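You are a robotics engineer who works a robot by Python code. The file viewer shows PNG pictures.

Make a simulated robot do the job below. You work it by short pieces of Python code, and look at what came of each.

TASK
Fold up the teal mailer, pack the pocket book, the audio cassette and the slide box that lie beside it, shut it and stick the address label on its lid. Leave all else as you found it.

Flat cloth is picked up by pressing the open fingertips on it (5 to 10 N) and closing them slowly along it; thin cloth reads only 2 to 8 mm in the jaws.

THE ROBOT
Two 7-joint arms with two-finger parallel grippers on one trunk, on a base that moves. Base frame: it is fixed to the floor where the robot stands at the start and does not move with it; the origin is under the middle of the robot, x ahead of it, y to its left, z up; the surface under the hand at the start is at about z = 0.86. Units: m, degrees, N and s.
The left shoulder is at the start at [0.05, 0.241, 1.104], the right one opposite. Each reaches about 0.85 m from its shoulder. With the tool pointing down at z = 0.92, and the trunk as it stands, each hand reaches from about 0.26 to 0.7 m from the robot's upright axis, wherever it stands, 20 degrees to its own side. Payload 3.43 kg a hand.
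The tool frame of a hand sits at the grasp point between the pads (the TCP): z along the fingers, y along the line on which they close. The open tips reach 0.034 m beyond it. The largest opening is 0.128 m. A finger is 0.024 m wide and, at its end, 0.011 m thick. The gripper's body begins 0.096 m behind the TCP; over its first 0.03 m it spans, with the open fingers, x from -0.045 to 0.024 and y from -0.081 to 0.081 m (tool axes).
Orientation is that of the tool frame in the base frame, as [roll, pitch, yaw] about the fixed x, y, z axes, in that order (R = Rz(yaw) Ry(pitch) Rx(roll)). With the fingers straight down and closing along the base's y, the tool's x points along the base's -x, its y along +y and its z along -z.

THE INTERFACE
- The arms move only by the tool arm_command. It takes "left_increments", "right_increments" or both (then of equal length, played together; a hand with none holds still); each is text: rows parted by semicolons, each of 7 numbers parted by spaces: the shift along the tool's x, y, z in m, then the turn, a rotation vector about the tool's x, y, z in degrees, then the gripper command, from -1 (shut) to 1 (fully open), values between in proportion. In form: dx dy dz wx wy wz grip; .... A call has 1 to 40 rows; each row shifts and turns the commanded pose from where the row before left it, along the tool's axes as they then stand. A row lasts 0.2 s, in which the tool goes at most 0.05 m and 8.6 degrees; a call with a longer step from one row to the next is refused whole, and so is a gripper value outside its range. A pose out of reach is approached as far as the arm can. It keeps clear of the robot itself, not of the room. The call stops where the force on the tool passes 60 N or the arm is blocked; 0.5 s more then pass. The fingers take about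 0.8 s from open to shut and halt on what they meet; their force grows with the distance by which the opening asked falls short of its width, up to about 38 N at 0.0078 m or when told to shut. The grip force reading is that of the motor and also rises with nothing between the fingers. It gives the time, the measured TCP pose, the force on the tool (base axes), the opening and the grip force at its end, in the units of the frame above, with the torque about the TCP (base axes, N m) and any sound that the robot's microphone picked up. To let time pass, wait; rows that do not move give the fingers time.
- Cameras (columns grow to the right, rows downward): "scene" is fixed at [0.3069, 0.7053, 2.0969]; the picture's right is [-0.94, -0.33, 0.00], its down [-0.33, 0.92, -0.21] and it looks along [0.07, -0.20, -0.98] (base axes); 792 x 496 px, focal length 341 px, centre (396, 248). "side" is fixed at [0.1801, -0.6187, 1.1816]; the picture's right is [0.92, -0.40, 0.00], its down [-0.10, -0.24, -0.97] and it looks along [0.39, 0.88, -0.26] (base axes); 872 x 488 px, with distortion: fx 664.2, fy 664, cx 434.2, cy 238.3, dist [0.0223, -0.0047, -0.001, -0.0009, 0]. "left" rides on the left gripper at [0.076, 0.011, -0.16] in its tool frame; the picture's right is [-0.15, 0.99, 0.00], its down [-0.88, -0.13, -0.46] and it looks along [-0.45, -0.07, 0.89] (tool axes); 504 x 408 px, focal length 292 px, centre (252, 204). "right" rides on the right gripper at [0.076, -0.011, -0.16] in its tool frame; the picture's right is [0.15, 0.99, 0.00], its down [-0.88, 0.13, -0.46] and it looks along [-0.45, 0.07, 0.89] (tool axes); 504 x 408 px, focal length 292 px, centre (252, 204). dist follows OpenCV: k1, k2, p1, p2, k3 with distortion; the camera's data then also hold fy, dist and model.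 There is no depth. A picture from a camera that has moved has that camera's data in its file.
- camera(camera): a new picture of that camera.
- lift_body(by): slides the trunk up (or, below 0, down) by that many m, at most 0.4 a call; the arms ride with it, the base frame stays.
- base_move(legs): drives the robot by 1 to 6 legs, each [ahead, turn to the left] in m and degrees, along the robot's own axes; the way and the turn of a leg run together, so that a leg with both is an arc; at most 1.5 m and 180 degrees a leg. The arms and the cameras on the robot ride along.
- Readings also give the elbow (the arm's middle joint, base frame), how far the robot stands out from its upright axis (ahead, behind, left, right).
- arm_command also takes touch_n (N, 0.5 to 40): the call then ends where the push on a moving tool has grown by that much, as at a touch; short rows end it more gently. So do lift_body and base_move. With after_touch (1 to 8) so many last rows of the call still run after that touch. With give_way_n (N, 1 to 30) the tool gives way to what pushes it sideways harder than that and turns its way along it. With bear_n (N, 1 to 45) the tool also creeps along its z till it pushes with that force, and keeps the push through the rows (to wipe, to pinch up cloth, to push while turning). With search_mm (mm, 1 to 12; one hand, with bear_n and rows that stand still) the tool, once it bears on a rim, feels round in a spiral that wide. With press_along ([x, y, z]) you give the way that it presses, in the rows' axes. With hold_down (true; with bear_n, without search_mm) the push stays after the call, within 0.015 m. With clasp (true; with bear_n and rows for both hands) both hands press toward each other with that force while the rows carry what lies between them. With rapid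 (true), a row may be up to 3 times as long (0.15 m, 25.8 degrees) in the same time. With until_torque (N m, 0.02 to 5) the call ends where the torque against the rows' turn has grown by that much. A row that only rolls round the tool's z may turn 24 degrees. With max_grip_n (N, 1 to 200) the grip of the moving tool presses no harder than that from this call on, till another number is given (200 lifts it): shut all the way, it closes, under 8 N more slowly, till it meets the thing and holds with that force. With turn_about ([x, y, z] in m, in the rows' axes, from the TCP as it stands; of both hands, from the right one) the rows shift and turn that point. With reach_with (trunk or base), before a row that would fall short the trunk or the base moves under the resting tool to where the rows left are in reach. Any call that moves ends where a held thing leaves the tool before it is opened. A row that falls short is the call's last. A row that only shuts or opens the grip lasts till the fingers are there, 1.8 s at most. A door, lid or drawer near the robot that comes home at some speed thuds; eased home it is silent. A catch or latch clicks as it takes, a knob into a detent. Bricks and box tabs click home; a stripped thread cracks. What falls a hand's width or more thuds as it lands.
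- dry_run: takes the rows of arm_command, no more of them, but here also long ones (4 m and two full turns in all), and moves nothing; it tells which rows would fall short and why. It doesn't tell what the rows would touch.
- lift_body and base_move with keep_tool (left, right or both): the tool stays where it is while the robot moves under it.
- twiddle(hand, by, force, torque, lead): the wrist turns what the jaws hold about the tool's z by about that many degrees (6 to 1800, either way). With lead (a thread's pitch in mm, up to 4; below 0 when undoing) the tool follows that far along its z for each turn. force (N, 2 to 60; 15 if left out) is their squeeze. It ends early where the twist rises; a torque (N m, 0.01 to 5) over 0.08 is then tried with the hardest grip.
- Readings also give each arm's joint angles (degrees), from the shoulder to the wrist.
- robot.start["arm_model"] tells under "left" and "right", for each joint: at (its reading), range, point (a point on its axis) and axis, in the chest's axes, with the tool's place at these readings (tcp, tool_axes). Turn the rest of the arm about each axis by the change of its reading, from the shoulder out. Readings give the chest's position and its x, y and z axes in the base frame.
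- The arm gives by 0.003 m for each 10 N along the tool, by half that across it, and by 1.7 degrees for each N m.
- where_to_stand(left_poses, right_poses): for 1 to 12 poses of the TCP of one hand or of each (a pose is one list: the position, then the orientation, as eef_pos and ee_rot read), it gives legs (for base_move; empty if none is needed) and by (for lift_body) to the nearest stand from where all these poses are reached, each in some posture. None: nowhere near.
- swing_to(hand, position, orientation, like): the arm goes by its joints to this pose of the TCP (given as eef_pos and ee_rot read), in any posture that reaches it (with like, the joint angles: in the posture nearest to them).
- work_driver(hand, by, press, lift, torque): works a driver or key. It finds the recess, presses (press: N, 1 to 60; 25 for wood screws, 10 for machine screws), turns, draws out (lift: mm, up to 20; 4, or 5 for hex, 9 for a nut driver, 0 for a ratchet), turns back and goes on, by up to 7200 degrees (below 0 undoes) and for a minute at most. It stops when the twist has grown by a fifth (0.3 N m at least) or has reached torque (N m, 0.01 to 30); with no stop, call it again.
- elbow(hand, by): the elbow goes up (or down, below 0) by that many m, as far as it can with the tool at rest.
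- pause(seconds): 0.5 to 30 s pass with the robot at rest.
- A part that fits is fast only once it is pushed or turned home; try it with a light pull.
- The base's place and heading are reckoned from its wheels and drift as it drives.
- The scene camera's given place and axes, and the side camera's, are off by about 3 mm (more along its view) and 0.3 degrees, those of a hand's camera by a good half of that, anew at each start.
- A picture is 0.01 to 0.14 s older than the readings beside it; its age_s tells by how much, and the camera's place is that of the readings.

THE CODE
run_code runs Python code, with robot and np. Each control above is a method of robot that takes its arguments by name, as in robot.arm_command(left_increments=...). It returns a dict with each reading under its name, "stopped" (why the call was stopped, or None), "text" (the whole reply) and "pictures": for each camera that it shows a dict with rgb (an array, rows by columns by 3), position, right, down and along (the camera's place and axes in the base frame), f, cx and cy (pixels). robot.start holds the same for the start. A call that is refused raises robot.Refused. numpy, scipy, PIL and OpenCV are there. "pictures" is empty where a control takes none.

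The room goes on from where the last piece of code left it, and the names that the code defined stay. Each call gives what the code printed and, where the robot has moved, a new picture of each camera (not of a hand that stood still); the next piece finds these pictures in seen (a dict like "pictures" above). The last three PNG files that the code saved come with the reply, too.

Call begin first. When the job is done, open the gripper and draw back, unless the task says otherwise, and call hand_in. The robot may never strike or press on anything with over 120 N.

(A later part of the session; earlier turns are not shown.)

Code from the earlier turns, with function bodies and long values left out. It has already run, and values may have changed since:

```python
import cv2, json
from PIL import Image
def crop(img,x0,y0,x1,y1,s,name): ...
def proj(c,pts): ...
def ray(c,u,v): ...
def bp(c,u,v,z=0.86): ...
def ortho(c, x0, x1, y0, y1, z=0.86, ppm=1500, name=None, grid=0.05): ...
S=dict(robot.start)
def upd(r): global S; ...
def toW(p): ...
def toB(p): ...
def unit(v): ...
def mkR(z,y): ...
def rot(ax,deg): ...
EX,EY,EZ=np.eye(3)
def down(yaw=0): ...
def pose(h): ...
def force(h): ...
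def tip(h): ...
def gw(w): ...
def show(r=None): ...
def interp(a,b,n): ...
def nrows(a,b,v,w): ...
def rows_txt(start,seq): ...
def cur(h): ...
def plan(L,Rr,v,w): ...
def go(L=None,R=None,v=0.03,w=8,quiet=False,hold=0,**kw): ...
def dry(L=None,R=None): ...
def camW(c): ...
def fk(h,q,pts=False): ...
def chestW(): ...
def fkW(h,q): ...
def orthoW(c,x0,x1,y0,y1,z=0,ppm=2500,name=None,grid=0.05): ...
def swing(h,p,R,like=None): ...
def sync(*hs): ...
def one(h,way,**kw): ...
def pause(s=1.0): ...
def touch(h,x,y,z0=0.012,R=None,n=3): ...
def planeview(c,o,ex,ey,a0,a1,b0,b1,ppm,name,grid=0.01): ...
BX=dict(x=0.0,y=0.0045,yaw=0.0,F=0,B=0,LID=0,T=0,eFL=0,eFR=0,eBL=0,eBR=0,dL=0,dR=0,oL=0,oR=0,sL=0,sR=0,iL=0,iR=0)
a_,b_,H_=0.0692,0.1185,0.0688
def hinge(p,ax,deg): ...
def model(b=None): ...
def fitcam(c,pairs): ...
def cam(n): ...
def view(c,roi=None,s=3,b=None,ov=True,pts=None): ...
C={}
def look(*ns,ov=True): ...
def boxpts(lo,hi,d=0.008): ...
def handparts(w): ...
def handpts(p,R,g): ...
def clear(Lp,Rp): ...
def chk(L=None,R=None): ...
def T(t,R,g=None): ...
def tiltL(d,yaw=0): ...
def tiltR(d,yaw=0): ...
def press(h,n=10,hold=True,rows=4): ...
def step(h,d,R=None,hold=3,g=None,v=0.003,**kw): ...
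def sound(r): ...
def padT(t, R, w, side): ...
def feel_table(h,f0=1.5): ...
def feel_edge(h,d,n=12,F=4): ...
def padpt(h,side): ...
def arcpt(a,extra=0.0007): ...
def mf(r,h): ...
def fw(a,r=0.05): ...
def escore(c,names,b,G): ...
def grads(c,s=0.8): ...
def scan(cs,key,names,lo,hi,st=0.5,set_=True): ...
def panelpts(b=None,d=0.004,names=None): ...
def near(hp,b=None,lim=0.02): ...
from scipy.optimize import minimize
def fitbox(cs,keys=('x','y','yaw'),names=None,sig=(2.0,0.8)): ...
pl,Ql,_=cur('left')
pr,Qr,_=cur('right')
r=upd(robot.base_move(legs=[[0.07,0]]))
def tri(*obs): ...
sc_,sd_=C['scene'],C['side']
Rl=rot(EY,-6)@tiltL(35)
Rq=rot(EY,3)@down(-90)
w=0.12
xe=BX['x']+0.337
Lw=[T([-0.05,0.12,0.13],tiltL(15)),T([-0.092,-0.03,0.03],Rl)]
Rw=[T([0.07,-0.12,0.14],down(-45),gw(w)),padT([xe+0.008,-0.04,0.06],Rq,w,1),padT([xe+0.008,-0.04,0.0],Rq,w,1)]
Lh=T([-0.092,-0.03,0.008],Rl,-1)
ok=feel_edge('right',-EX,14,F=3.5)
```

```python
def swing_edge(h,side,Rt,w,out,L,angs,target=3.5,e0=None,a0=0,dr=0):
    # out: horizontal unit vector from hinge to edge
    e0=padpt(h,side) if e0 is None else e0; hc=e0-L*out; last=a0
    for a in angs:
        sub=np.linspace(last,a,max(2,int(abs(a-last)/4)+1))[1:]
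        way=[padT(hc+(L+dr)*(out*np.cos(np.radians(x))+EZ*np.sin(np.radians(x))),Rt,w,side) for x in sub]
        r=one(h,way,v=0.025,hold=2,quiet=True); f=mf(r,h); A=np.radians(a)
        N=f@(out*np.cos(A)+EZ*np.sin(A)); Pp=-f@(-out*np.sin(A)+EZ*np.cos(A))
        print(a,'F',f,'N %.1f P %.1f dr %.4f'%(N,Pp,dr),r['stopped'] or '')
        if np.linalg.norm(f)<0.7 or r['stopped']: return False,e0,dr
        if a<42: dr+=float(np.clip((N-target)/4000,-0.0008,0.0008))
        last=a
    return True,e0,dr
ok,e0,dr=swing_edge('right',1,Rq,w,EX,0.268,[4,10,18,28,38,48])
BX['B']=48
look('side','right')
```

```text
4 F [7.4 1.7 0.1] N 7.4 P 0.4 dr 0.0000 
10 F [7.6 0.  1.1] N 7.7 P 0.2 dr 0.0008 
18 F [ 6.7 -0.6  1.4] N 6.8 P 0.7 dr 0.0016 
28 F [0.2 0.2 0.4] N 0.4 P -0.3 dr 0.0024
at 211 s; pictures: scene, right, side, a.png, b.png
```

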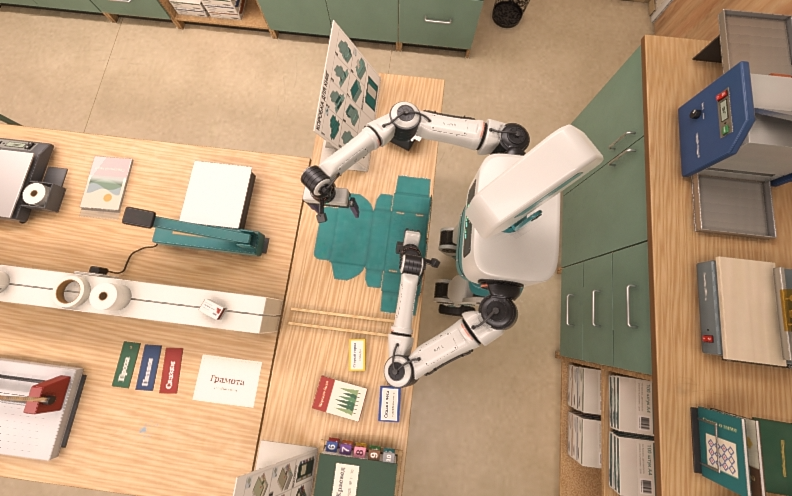

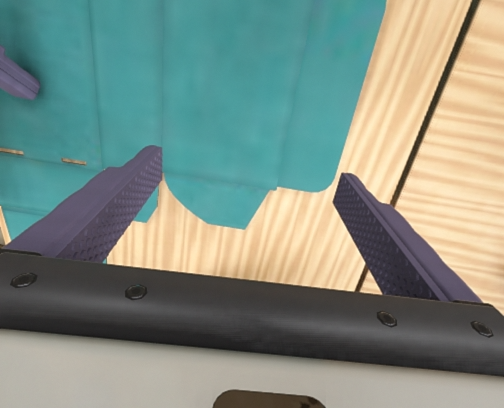

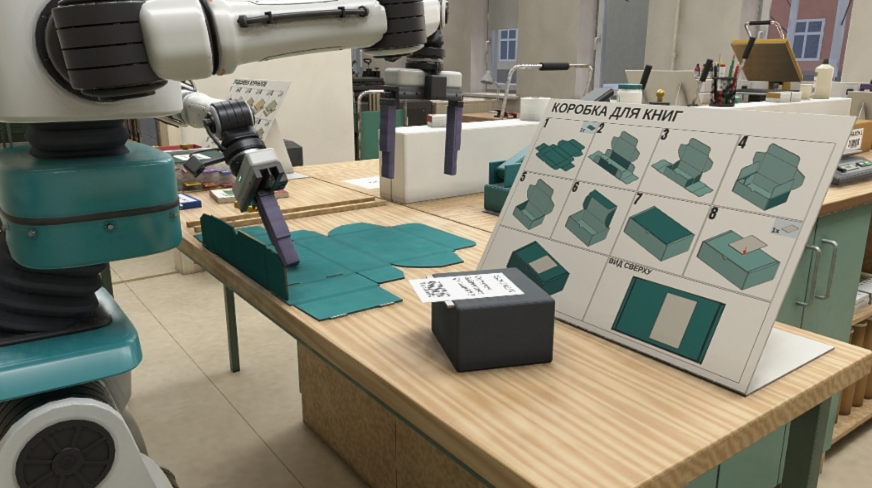

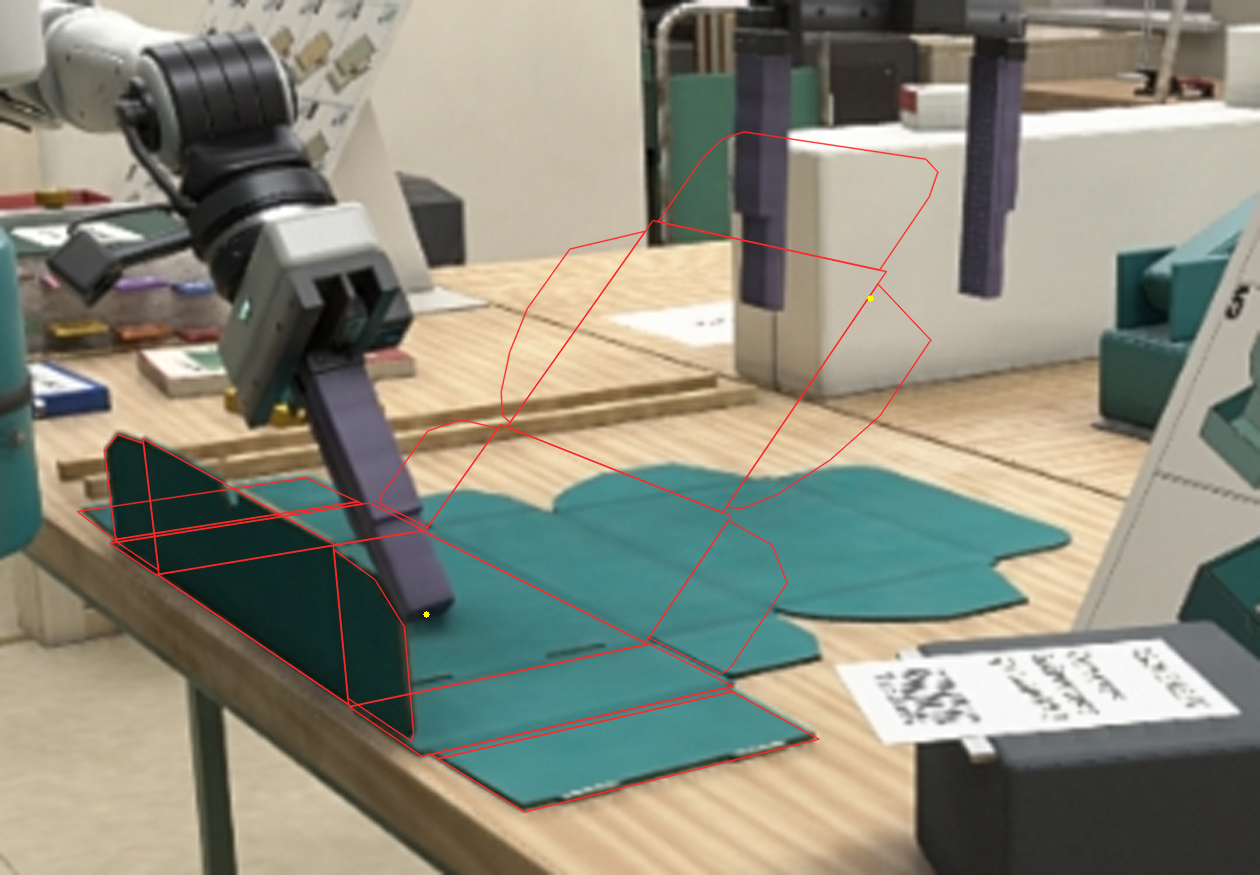

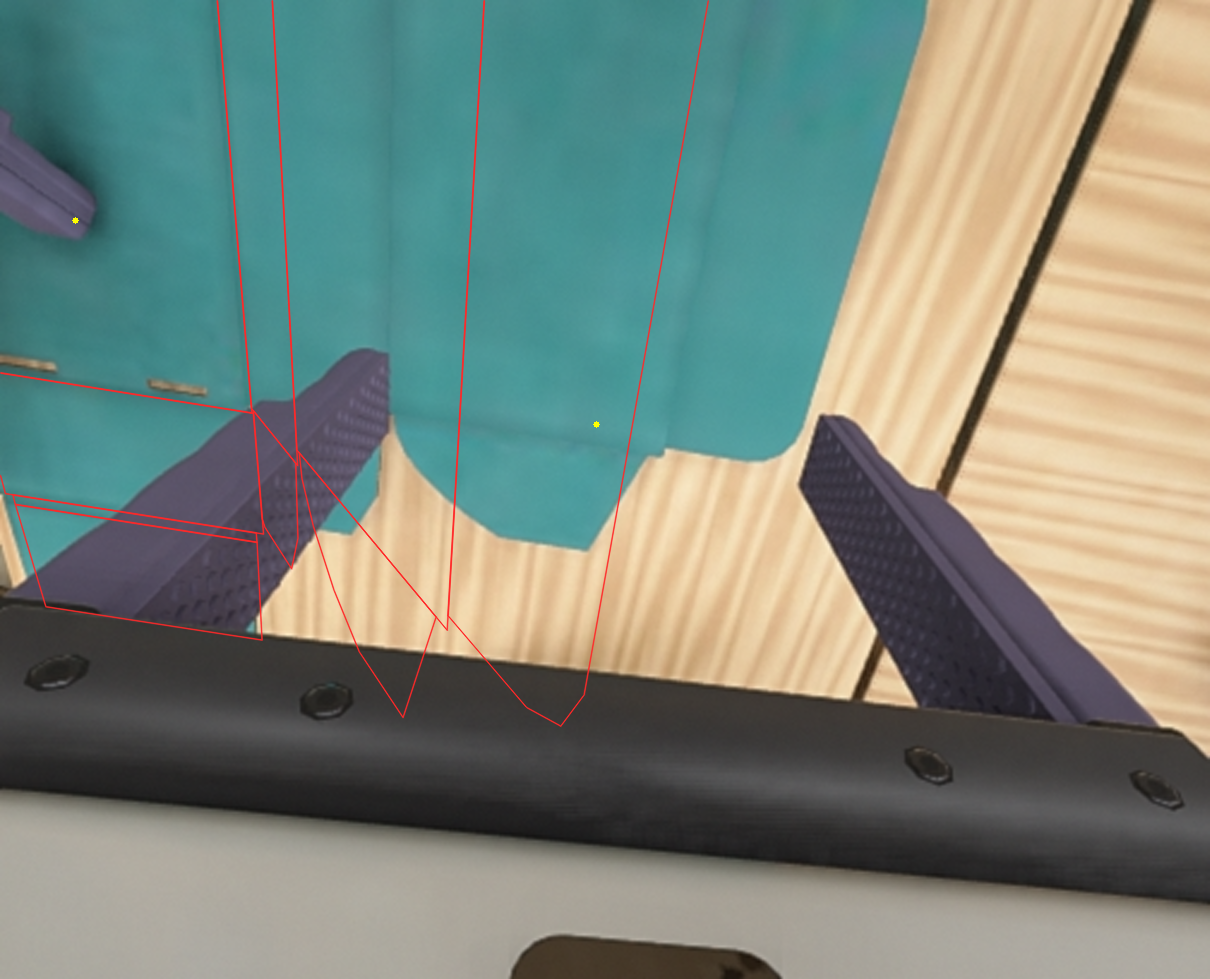

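```python
BX['B']=0
c=cam('side'); print(scan([c],'B',['B','LID','T','dL','dR','eBL','eBR'],-1,5,0.1))
Image.fromarray(view(c,(330,200,500,290),8)).save('c.png')
go(R=[padT(e0+[0.012,0,0.03],Rq,w,1),padT(e0+[0.008,0,0.004],Rq,w,1)],quiet=True)
go(R=[padT(e0+[0.008,0,0.0],Rq,w,1)],v=0.002,hold=2,quiet=True)
ok=feel_edge('right',-EX,14,F=3.0); print(ok)
look('side','right')
```

```text
0.2
r [ 0.1881 -0.0408  0.0042] F [-0.2 -0.2  1.2] | other [-0.0911 -0.0314  0.0066] [-0.9  5.  20.7]  
r [ 0.1854 -0.0413  0.0033] F [ 0.6 -0.1  0.4] | other [-0.0911 -0.0314  0.0066] [-0.7  5.  20.4]  
r [ 0.1852 -0.0415  0.0031] F [0.2 1.  2.1] | other [-0.0911 -0.0314  0.0066] [-0.9  4.7 19.9]  
r [ 0.1852 -0.0412  0.0038] F [1.6 0.8 2.1] | other [-0.0911 -0.0314  0.0066] [-1.3  4.6 20. ]  
r [ 0.1834 -0.0406  0.0028] F [ 1.2 -0.2  1.7] | other [-0.0911 -0.0314  0.0066] [-1.2  4.8 20.7]  
r [ 0.1834 -0.0406  0.0027] F [ 0.8 -1.   3.1] | other [-0.0911 -0.0314  0.0066] [-1.1  4.9 20.4]  
r [ 0.1831 -0.0405  0.0025] F [ 2.4 -0.7  2.7] | other [-0.0911 -0.0314  0.0066] [-1.   4.3 20.5]  
r [ 0.1834 -0.0411  0.0026] F [ 4.  -0.2  2.2] | other [-0.0911 -0.0314  0.0066] [-1.3  5.1 20.2]  
r [ 0.183  -0.0412  0.0026] F [7.1 0.9 0.2] | other [-0.0911 -0.0314  0.0066] [-1.1  4.6 21. ]  
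True
at 220 s; pictures: scene, right, side, c.png, a.png, b.png
```

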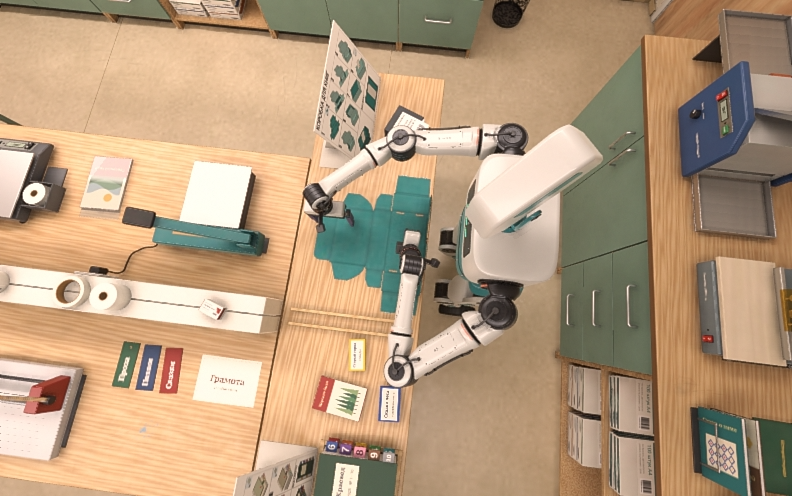

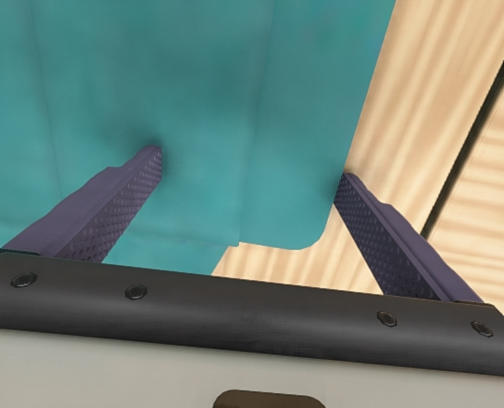

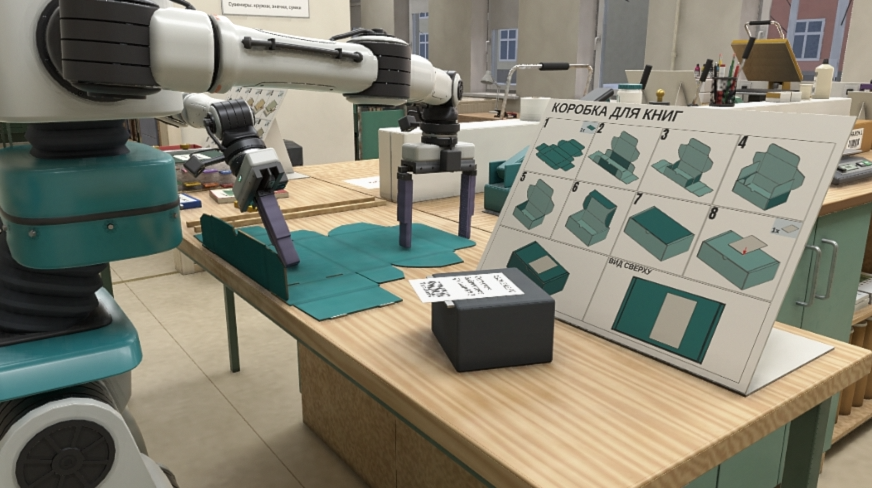

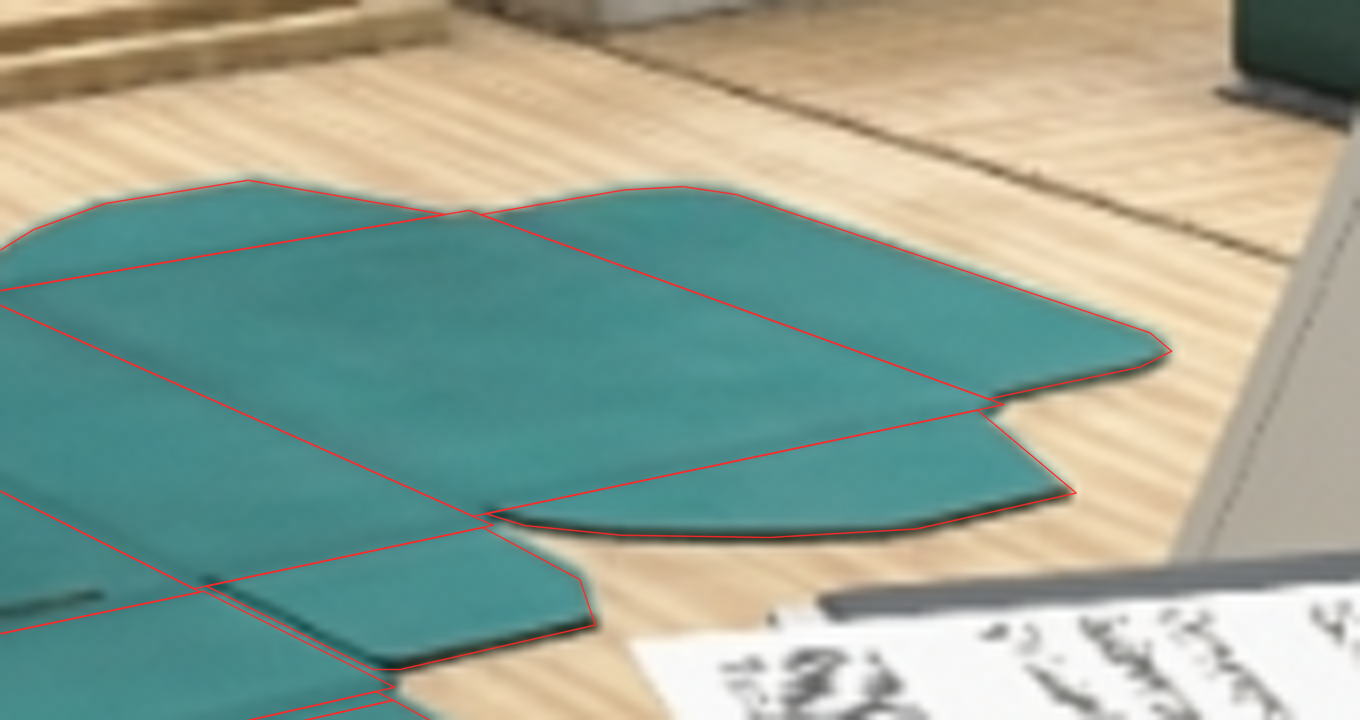

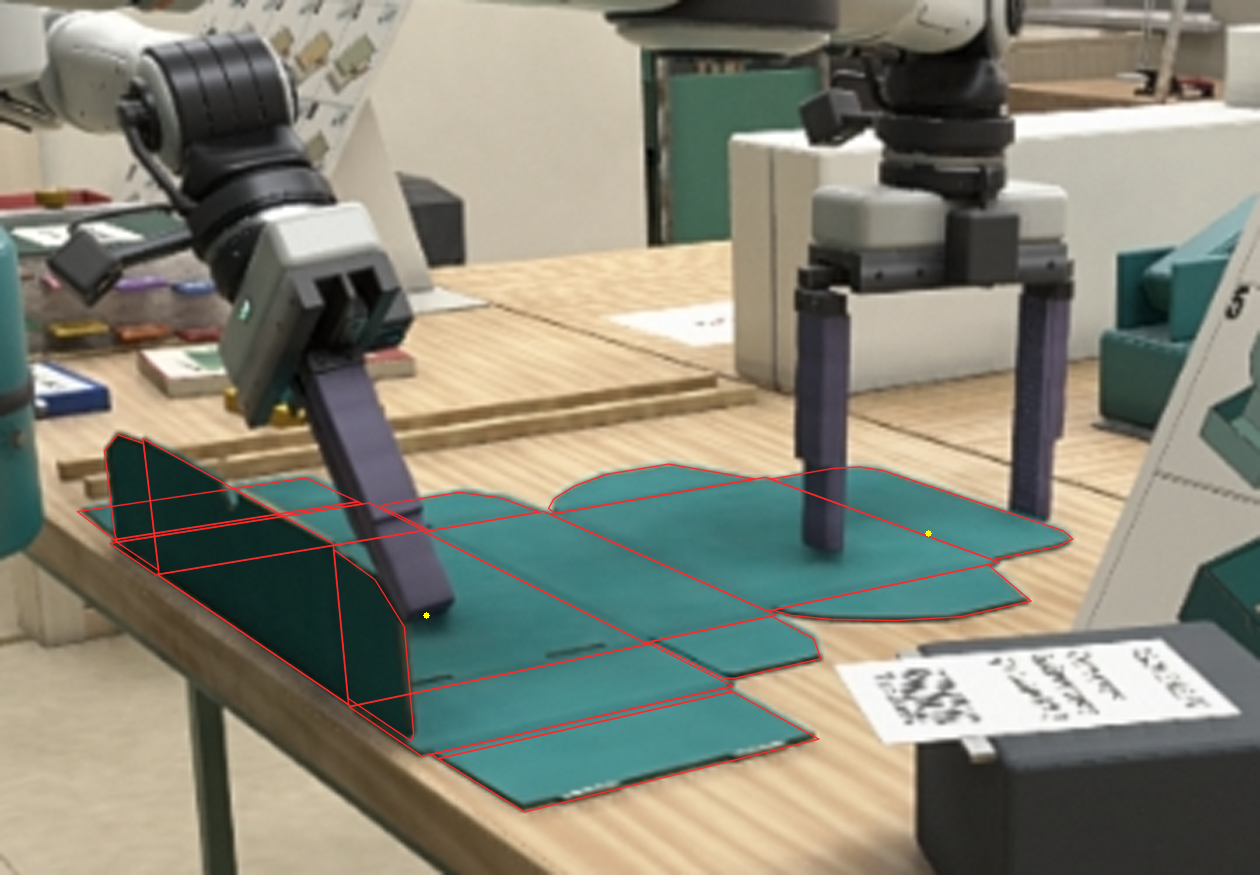

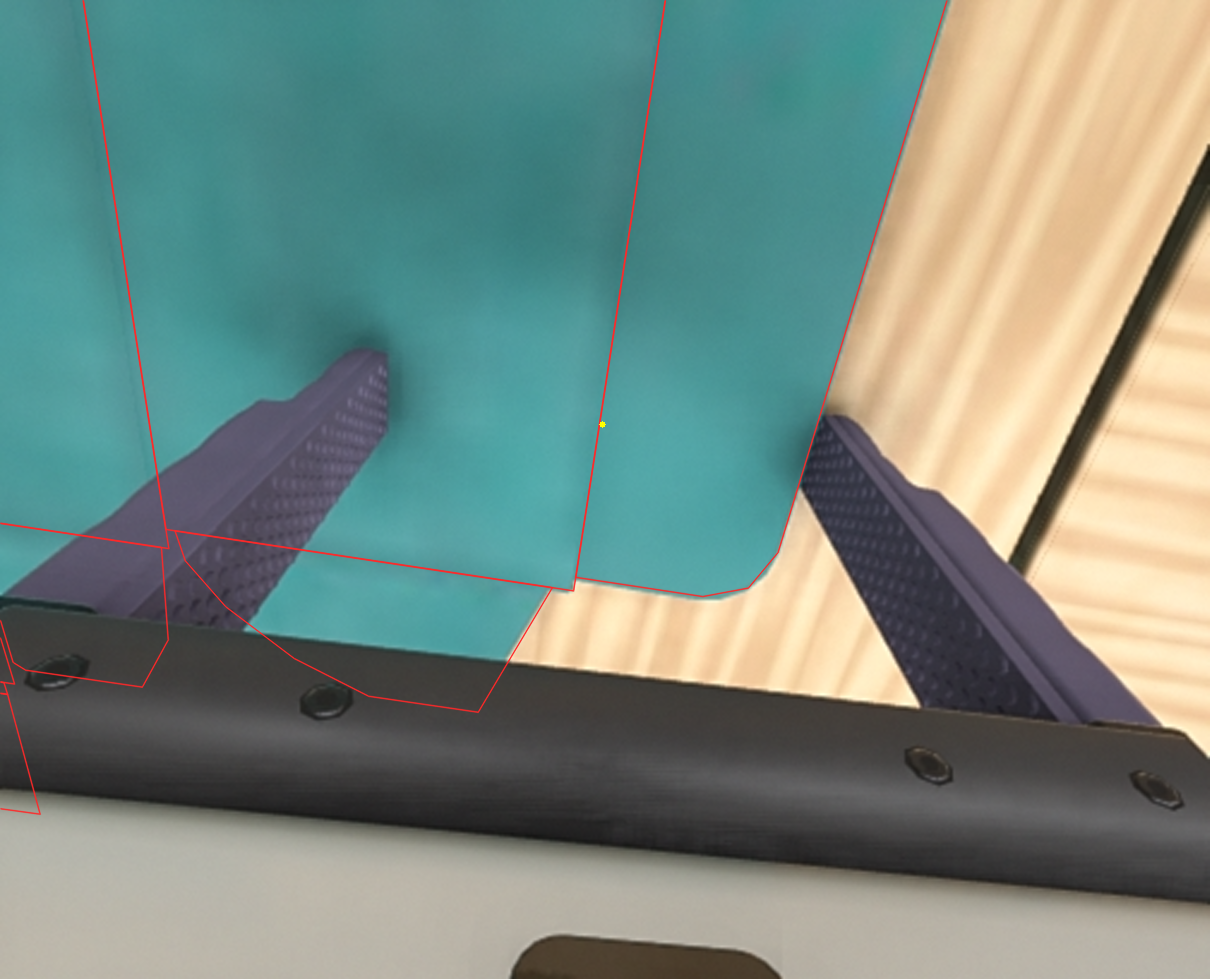

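```python
def lift_edge(h,side,Rt,w,out,L,angs,e0,a0=0,dr=0,pics=None,da=2.5):
    hc=e0-L*out; last=a0
    for a in angs:
        sub=np.linspace(last,a,max(2,int(np.ceil(abs(a-last)/da))+1))[1:]
        way=[padT(hc+(L+dr)*(out*np.cos(np.radians(x))+EZ*np.sin(np.radians(x))),Rt,w,side) for x in sub]
        r=one(h,way,v=0.03,hold=0,quiet=True); f=force(h).round(1); A=np.radians(a)
        if pics is not None: pics.append(r['pictures']['side']['rgb'] if 'side' in r['pictures'] else cam('side')['rgb'])
        N=f@(out*np.cos(A)+EZ*np.sin(A)); Pp=-f@(-out*np.sin(A)+EZ*np.cos(A))
        print(a,'t',S['time'],'F',f,'N %.1f P %.1f'%(N,Pp),r['stopped'] or '')
        if N<1.5 or r['stopped']: return False
        last=a
    return True
def strip(pics,roi,s,name,cols=3):
    x0,y0,x1,y1=roi; ims=[cv2.resize(p[y0:y1,x0:x1],None,fx=s,fy=s,interpolation=cv2.INTER_CUBIC) for p in pics]
    while len(ims)%cols: ims.append(np.zeros_like(ims[0]))
    Image.fromarray(np.vstack([np.hstack(ims[i:i+cols]) for i in range(0,len(ims),cols)])).save(name)
e0=padpt('right',1); pics=[]
ok=lift_edge('right',1,Rq,w,EX,0.268,[10,20,30,40,50],e0,pics=pics)
strip(pics,(250,40,510,300),2,'a.png')
```

```text
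10 t 221.4 F [8.2 1.2 2.1] N 8.4 P -0.6 
20 t 222.6 F [ 5.5 -0.   1.2] N 5.6 P 0.8 
30 t 224.1 F [ 0.2 -0.4  0.3] N 0.3 P -0.2
at 224 s; pictures: scene, right, side, a.png
```

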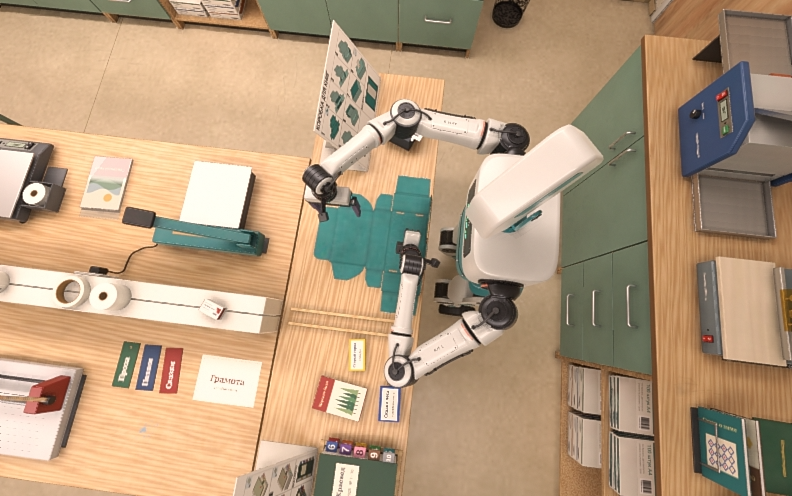

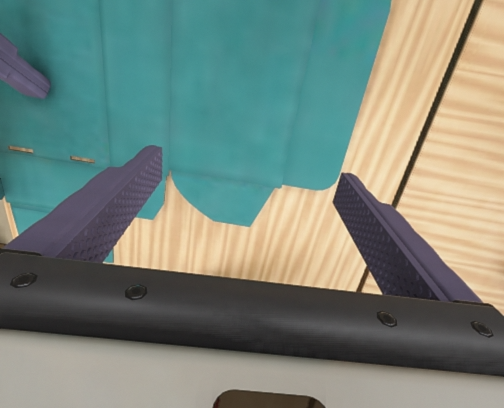

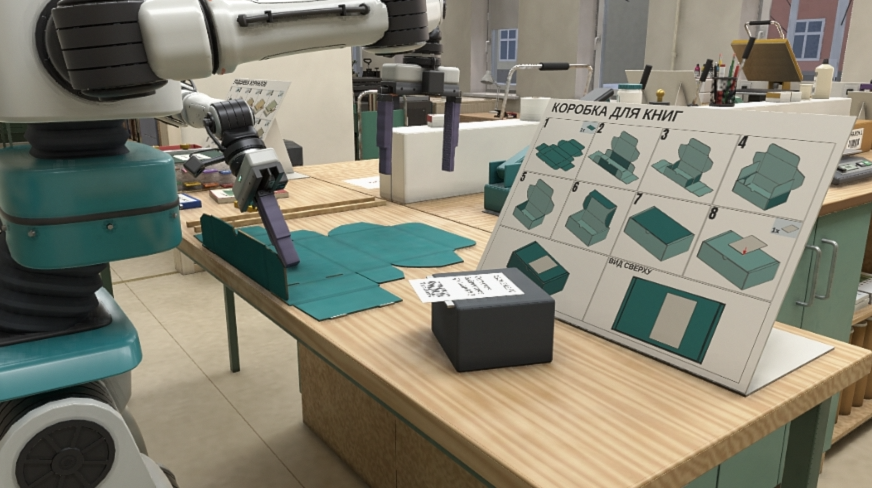

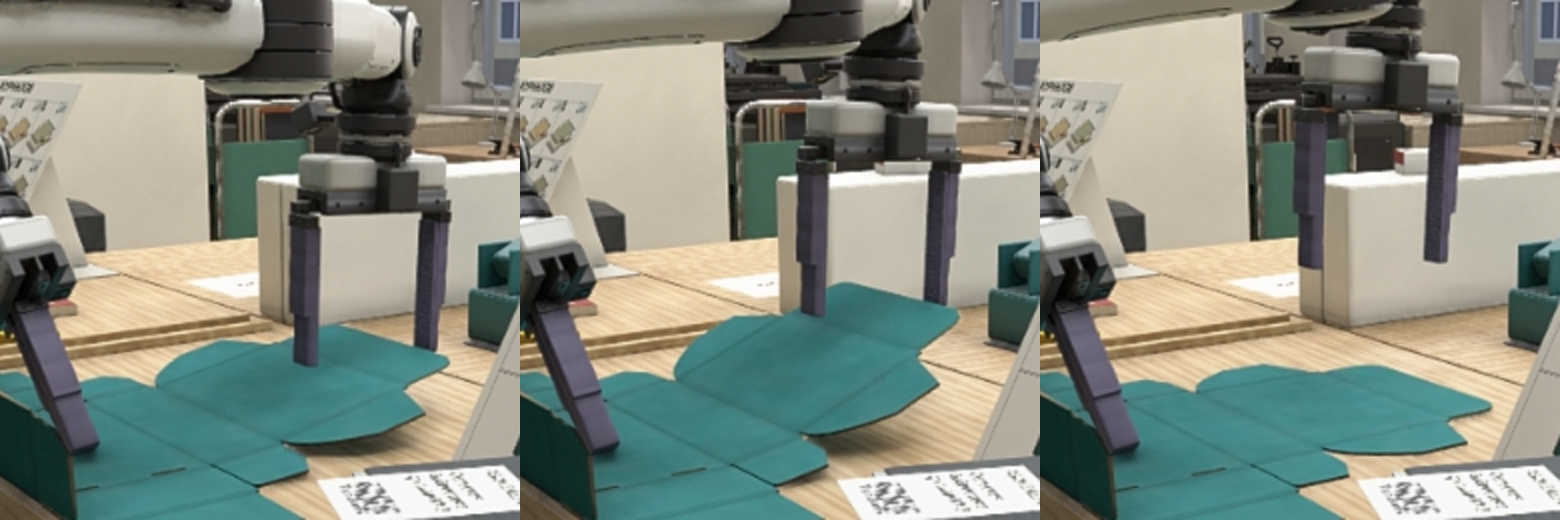

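```python
c=dict(cam('side')); print('rest'); fitbox([c],('B','LID','T'),['B','LID','T','dL','dR','eBL','eBR']); rest=dict(BX)
for im,ini in zip(pics[:2],[(4,9,2),(9,15,3)]):
    c['rgb']=im; BX.update(B=ini[0],LID=ini[1],T=ini[2]); fitbox([c],('B','LID','T'),['B','LID','T','dL','dR','eBL','eBR'])
    E=model()['T'][4]; d=E-[BX['x']+a_,E[1],0.001]; print('chord',np.linalg.norm(d).round(4),np.degrees(np.arctan2(d[2],d[0])).round(1))
Image.fromarray(view(c,(280,130,500,290),6)).save('c.png')
BX.update(rest)
```

```text
rest
{'B': -0.6989, 'LID': 1.4831, 'T': 1.2712}
{'B': 5.1938, 'LID': 5.4296, 'T': 2.7784}
chord 0.2675 9.9
{'B': 10.6971, 'LID': 10.6244, 'T': 5.6049}
chord 0.2665 19.9
at 224 s; pictures: c.png
```

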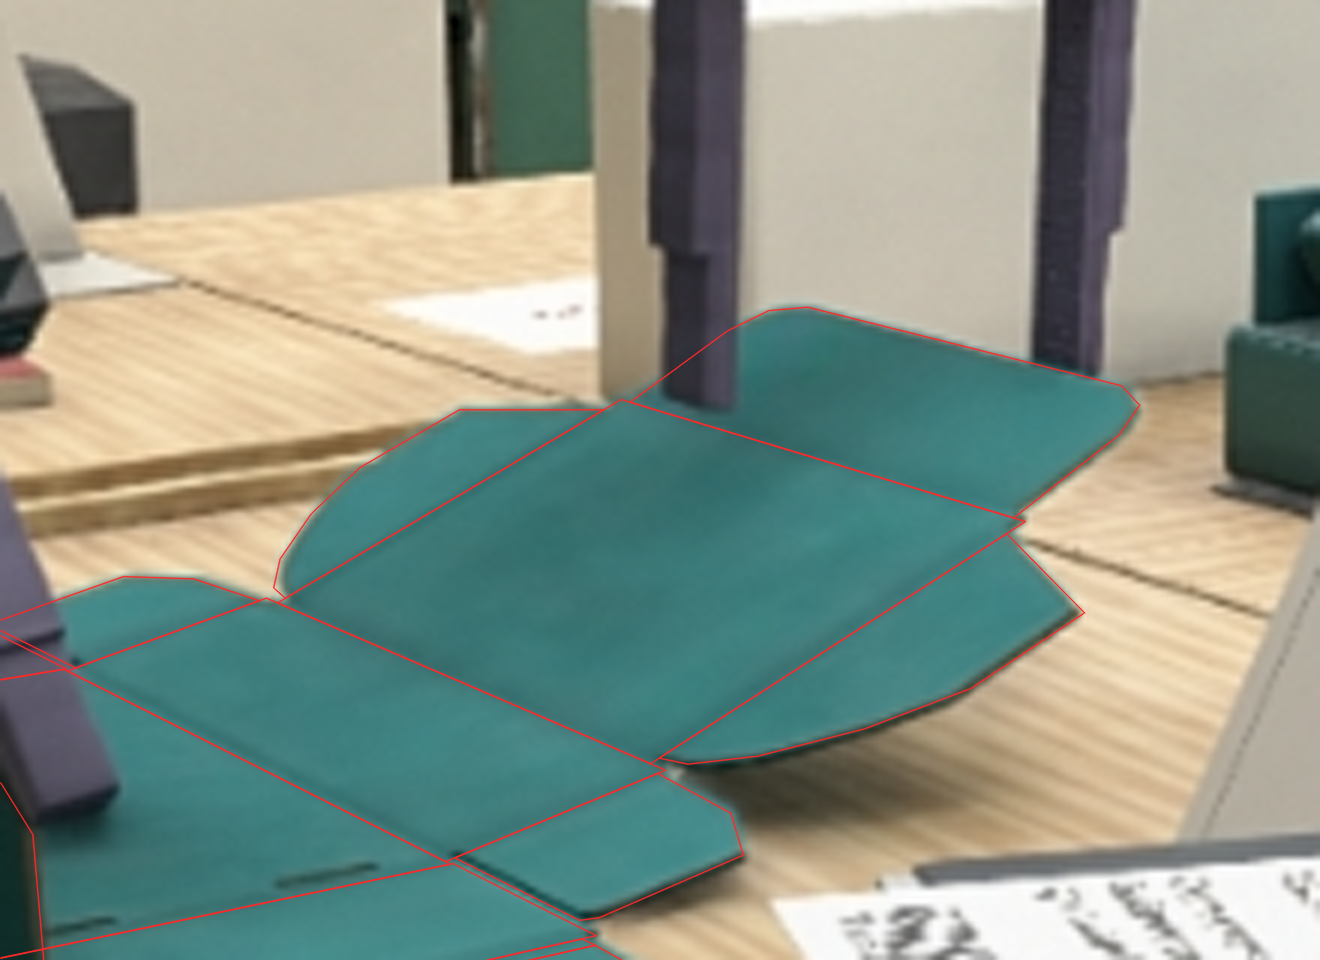

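```python
go(R=[padT(e0+[0.012,0,0.03],Rq,w,1),padT(e0+[0.008,0,0.004],Rq,w,1)],quiet=True)
go(R=[padT(e0+[0.006,0,0.0],Rq,w,1)],v=0.002,hold=2,quiet=True)
ok=feel_edge('right',-EX,10,F=3.0); print(ok)
def lift_edge(h,side,Rt,w,out,L,angs,e0,drf,a0=0,pics=None,da=2.5,Nmin=1.0):
    hc=e0-L*out; last=a0
    for a in angs:
        sub=np.linspace(last,a,max(2,int(np.ceil(abs(a-last)/da))+1))[1:]
        way=[padT(hc+(L+drf(x))*(out*np.cos(np.radians(x))+EZ*np.sin(np.radians(x))),Rt,w,side) for x in sub]
        r=one(h,way,v=0.03,hold=0,quiet=True); f=force(h).round(1); A=np.radians(a)
        if pics is not None: pics.append(r['pictures']['side']['rgb'] if 'side' in r['pictures'] else cam('side')['rgb'])
        N=f@(out*np.cos(A)+EZ*np.sin(A)); Pp=-f@(-out*np.sin(A)+EZ*np.cos(A))
        print(a,'t',S['time'],'F',f,'N %.1f P %.1f'%(N,Pp),r['stopped'] or '')
        if N<Nmin or r['stopped']: return False
        last=a
    return True
e0=padpt('right',1); pics=[]
drf=lambda a:np.interp(a,[0,10,20,30,40,50,70],[0,0,-0.0008,-0.003,-0.0048,-0.0058,-0.0065])
if ok: ok=lift_edge('right',1,Rq,w,EX,0.268,[15,30,45,60],e0,drf,pics=pics)
strip(pics,(250,0,510,300),2,'a.png',cols=2)
```

```text
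r [ 0.1874 -0.0392  0.0037] F [2.1 0.3 2. ] | other [-0.0911 -0.0314  0.0067] [-1.2  4.7 20.8]  
r [ 0.1847 -0.0402  0.0032] F [ 2.3 -0.4  2.9] | other [-0.0911 -0.0314  0.0067] [-1.2  4.8 20.8]  
r [ 0.185  -0.0389  0.0036] F [ 2.3 -0.4  2.5] | other [-0.0911 -0.0314  0.0067] [-1.1  4.6 20.5]  
r [ 0.1842 -0.0392  0.0032] F [3.2 0.9 2.7] | other [-0.0911 -0.0314  0.0067] [-1.2  4.3 20.6]  
r [ 0.184  -0.0392  0.0031] F [4.2 0.2 2.4] | other [-0.0911 -0.0314  0.0067] [-1.2  4.7 20.6]  
r [ 0.1835 -0.0397  0.0023] F [8.1 1.3 1.3] | other [-0.0911 -0.0314  0.0066] [-1.4  4.4 20.8]  
True
15 t 232.4 F [6.4 0.1 1.1] N 6.5 P 0.6 
30 t 234.0 F [6.3 1.3 1.5] N 6.2 P 1.9 
45 t 235.6 F [2.5 0.1 0.9] N 2.4 P 1.1 
60 t 237.2 F [-0.3  0.7  0.3] N 0.1 P -0.4
at 237 s; pictures: scene, right, side, a.png
```

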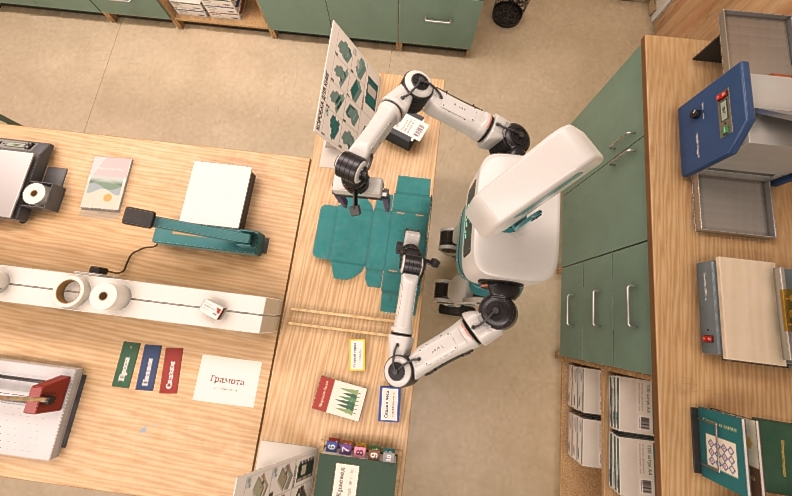

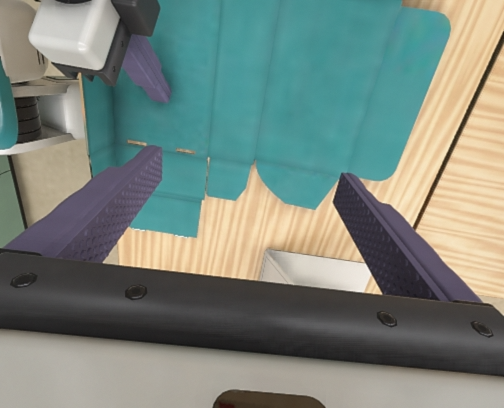

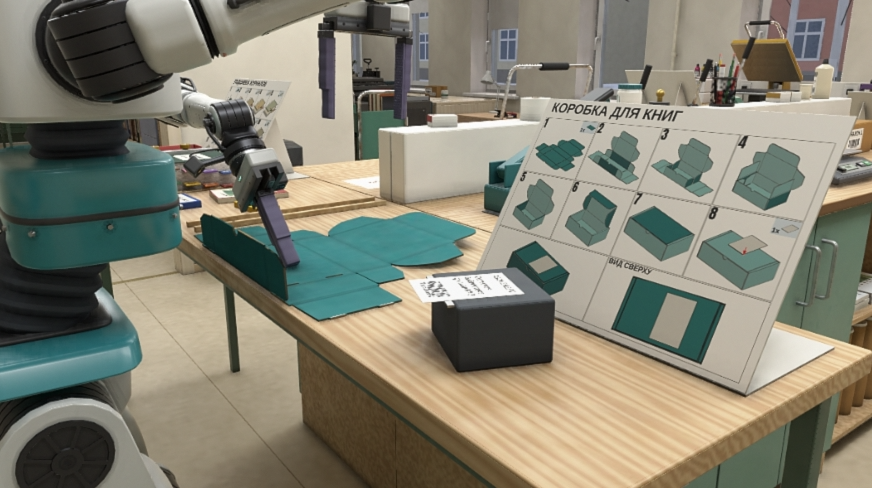

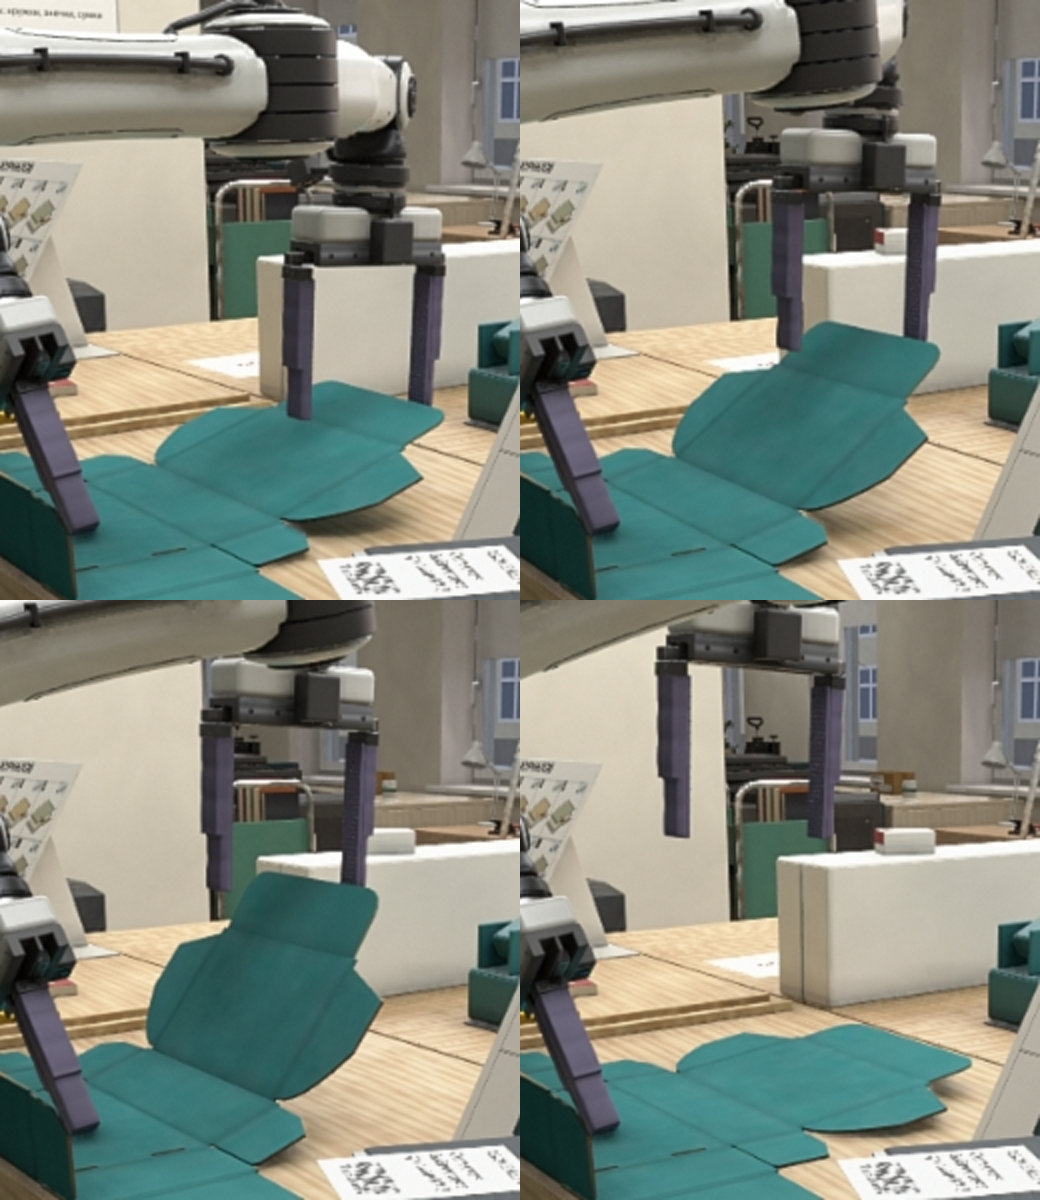

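```python
NB=['B','LID','T','dL','dR','eBL','eBR']
c=dict(cam('side')); BX.update(B=2,LID=3,T=1); print('rest'); fitbox([c],('B','LID','T'),NB); rest=dict(BX); print(model()['T'][4])
Image.fromarray(view(c,(280,130,500,290),6)).save('b.png')
for im,ini in zip(pics[:3],[(8,8,4),(15,17,8),(24,25,9)]):
    c['rgb']=im; BX.update(B=ini[0],LID=ini[1],T=ini[2]); fitbox([c],('B','LID','T'),NB)
    E=model()['T'][4]; d=E-[BX['x']+a_,E[1],0.001]; print('chord',np.linalg.norm(d).round(4),np.degrees(np.arctan2(d[2],d[0])).round(1))
Image.fromarray(view(c,(280,110,500,290),6)).save('c.png')
BX.update(rest)
```

```text
rest
{'B': 0.588, 'LID': 6.1349, 'T': 0.4846}
[ 0.24346242 -0.07529466  0.02552975]
{'B': 7.2873, 'LID': 9.329, 'T': 5.4807}
chord 0.2667 15.5
{'B': 13.6031, 'LID': 20.0722, 'T': 7.5701}
chord 0.2636 30.3
{'B': 19.8061, 'LID': 32.0224, 'T': 6.6355}
chord 0.2586 45.3
at 237 s; pictures: b.png, c.png
```

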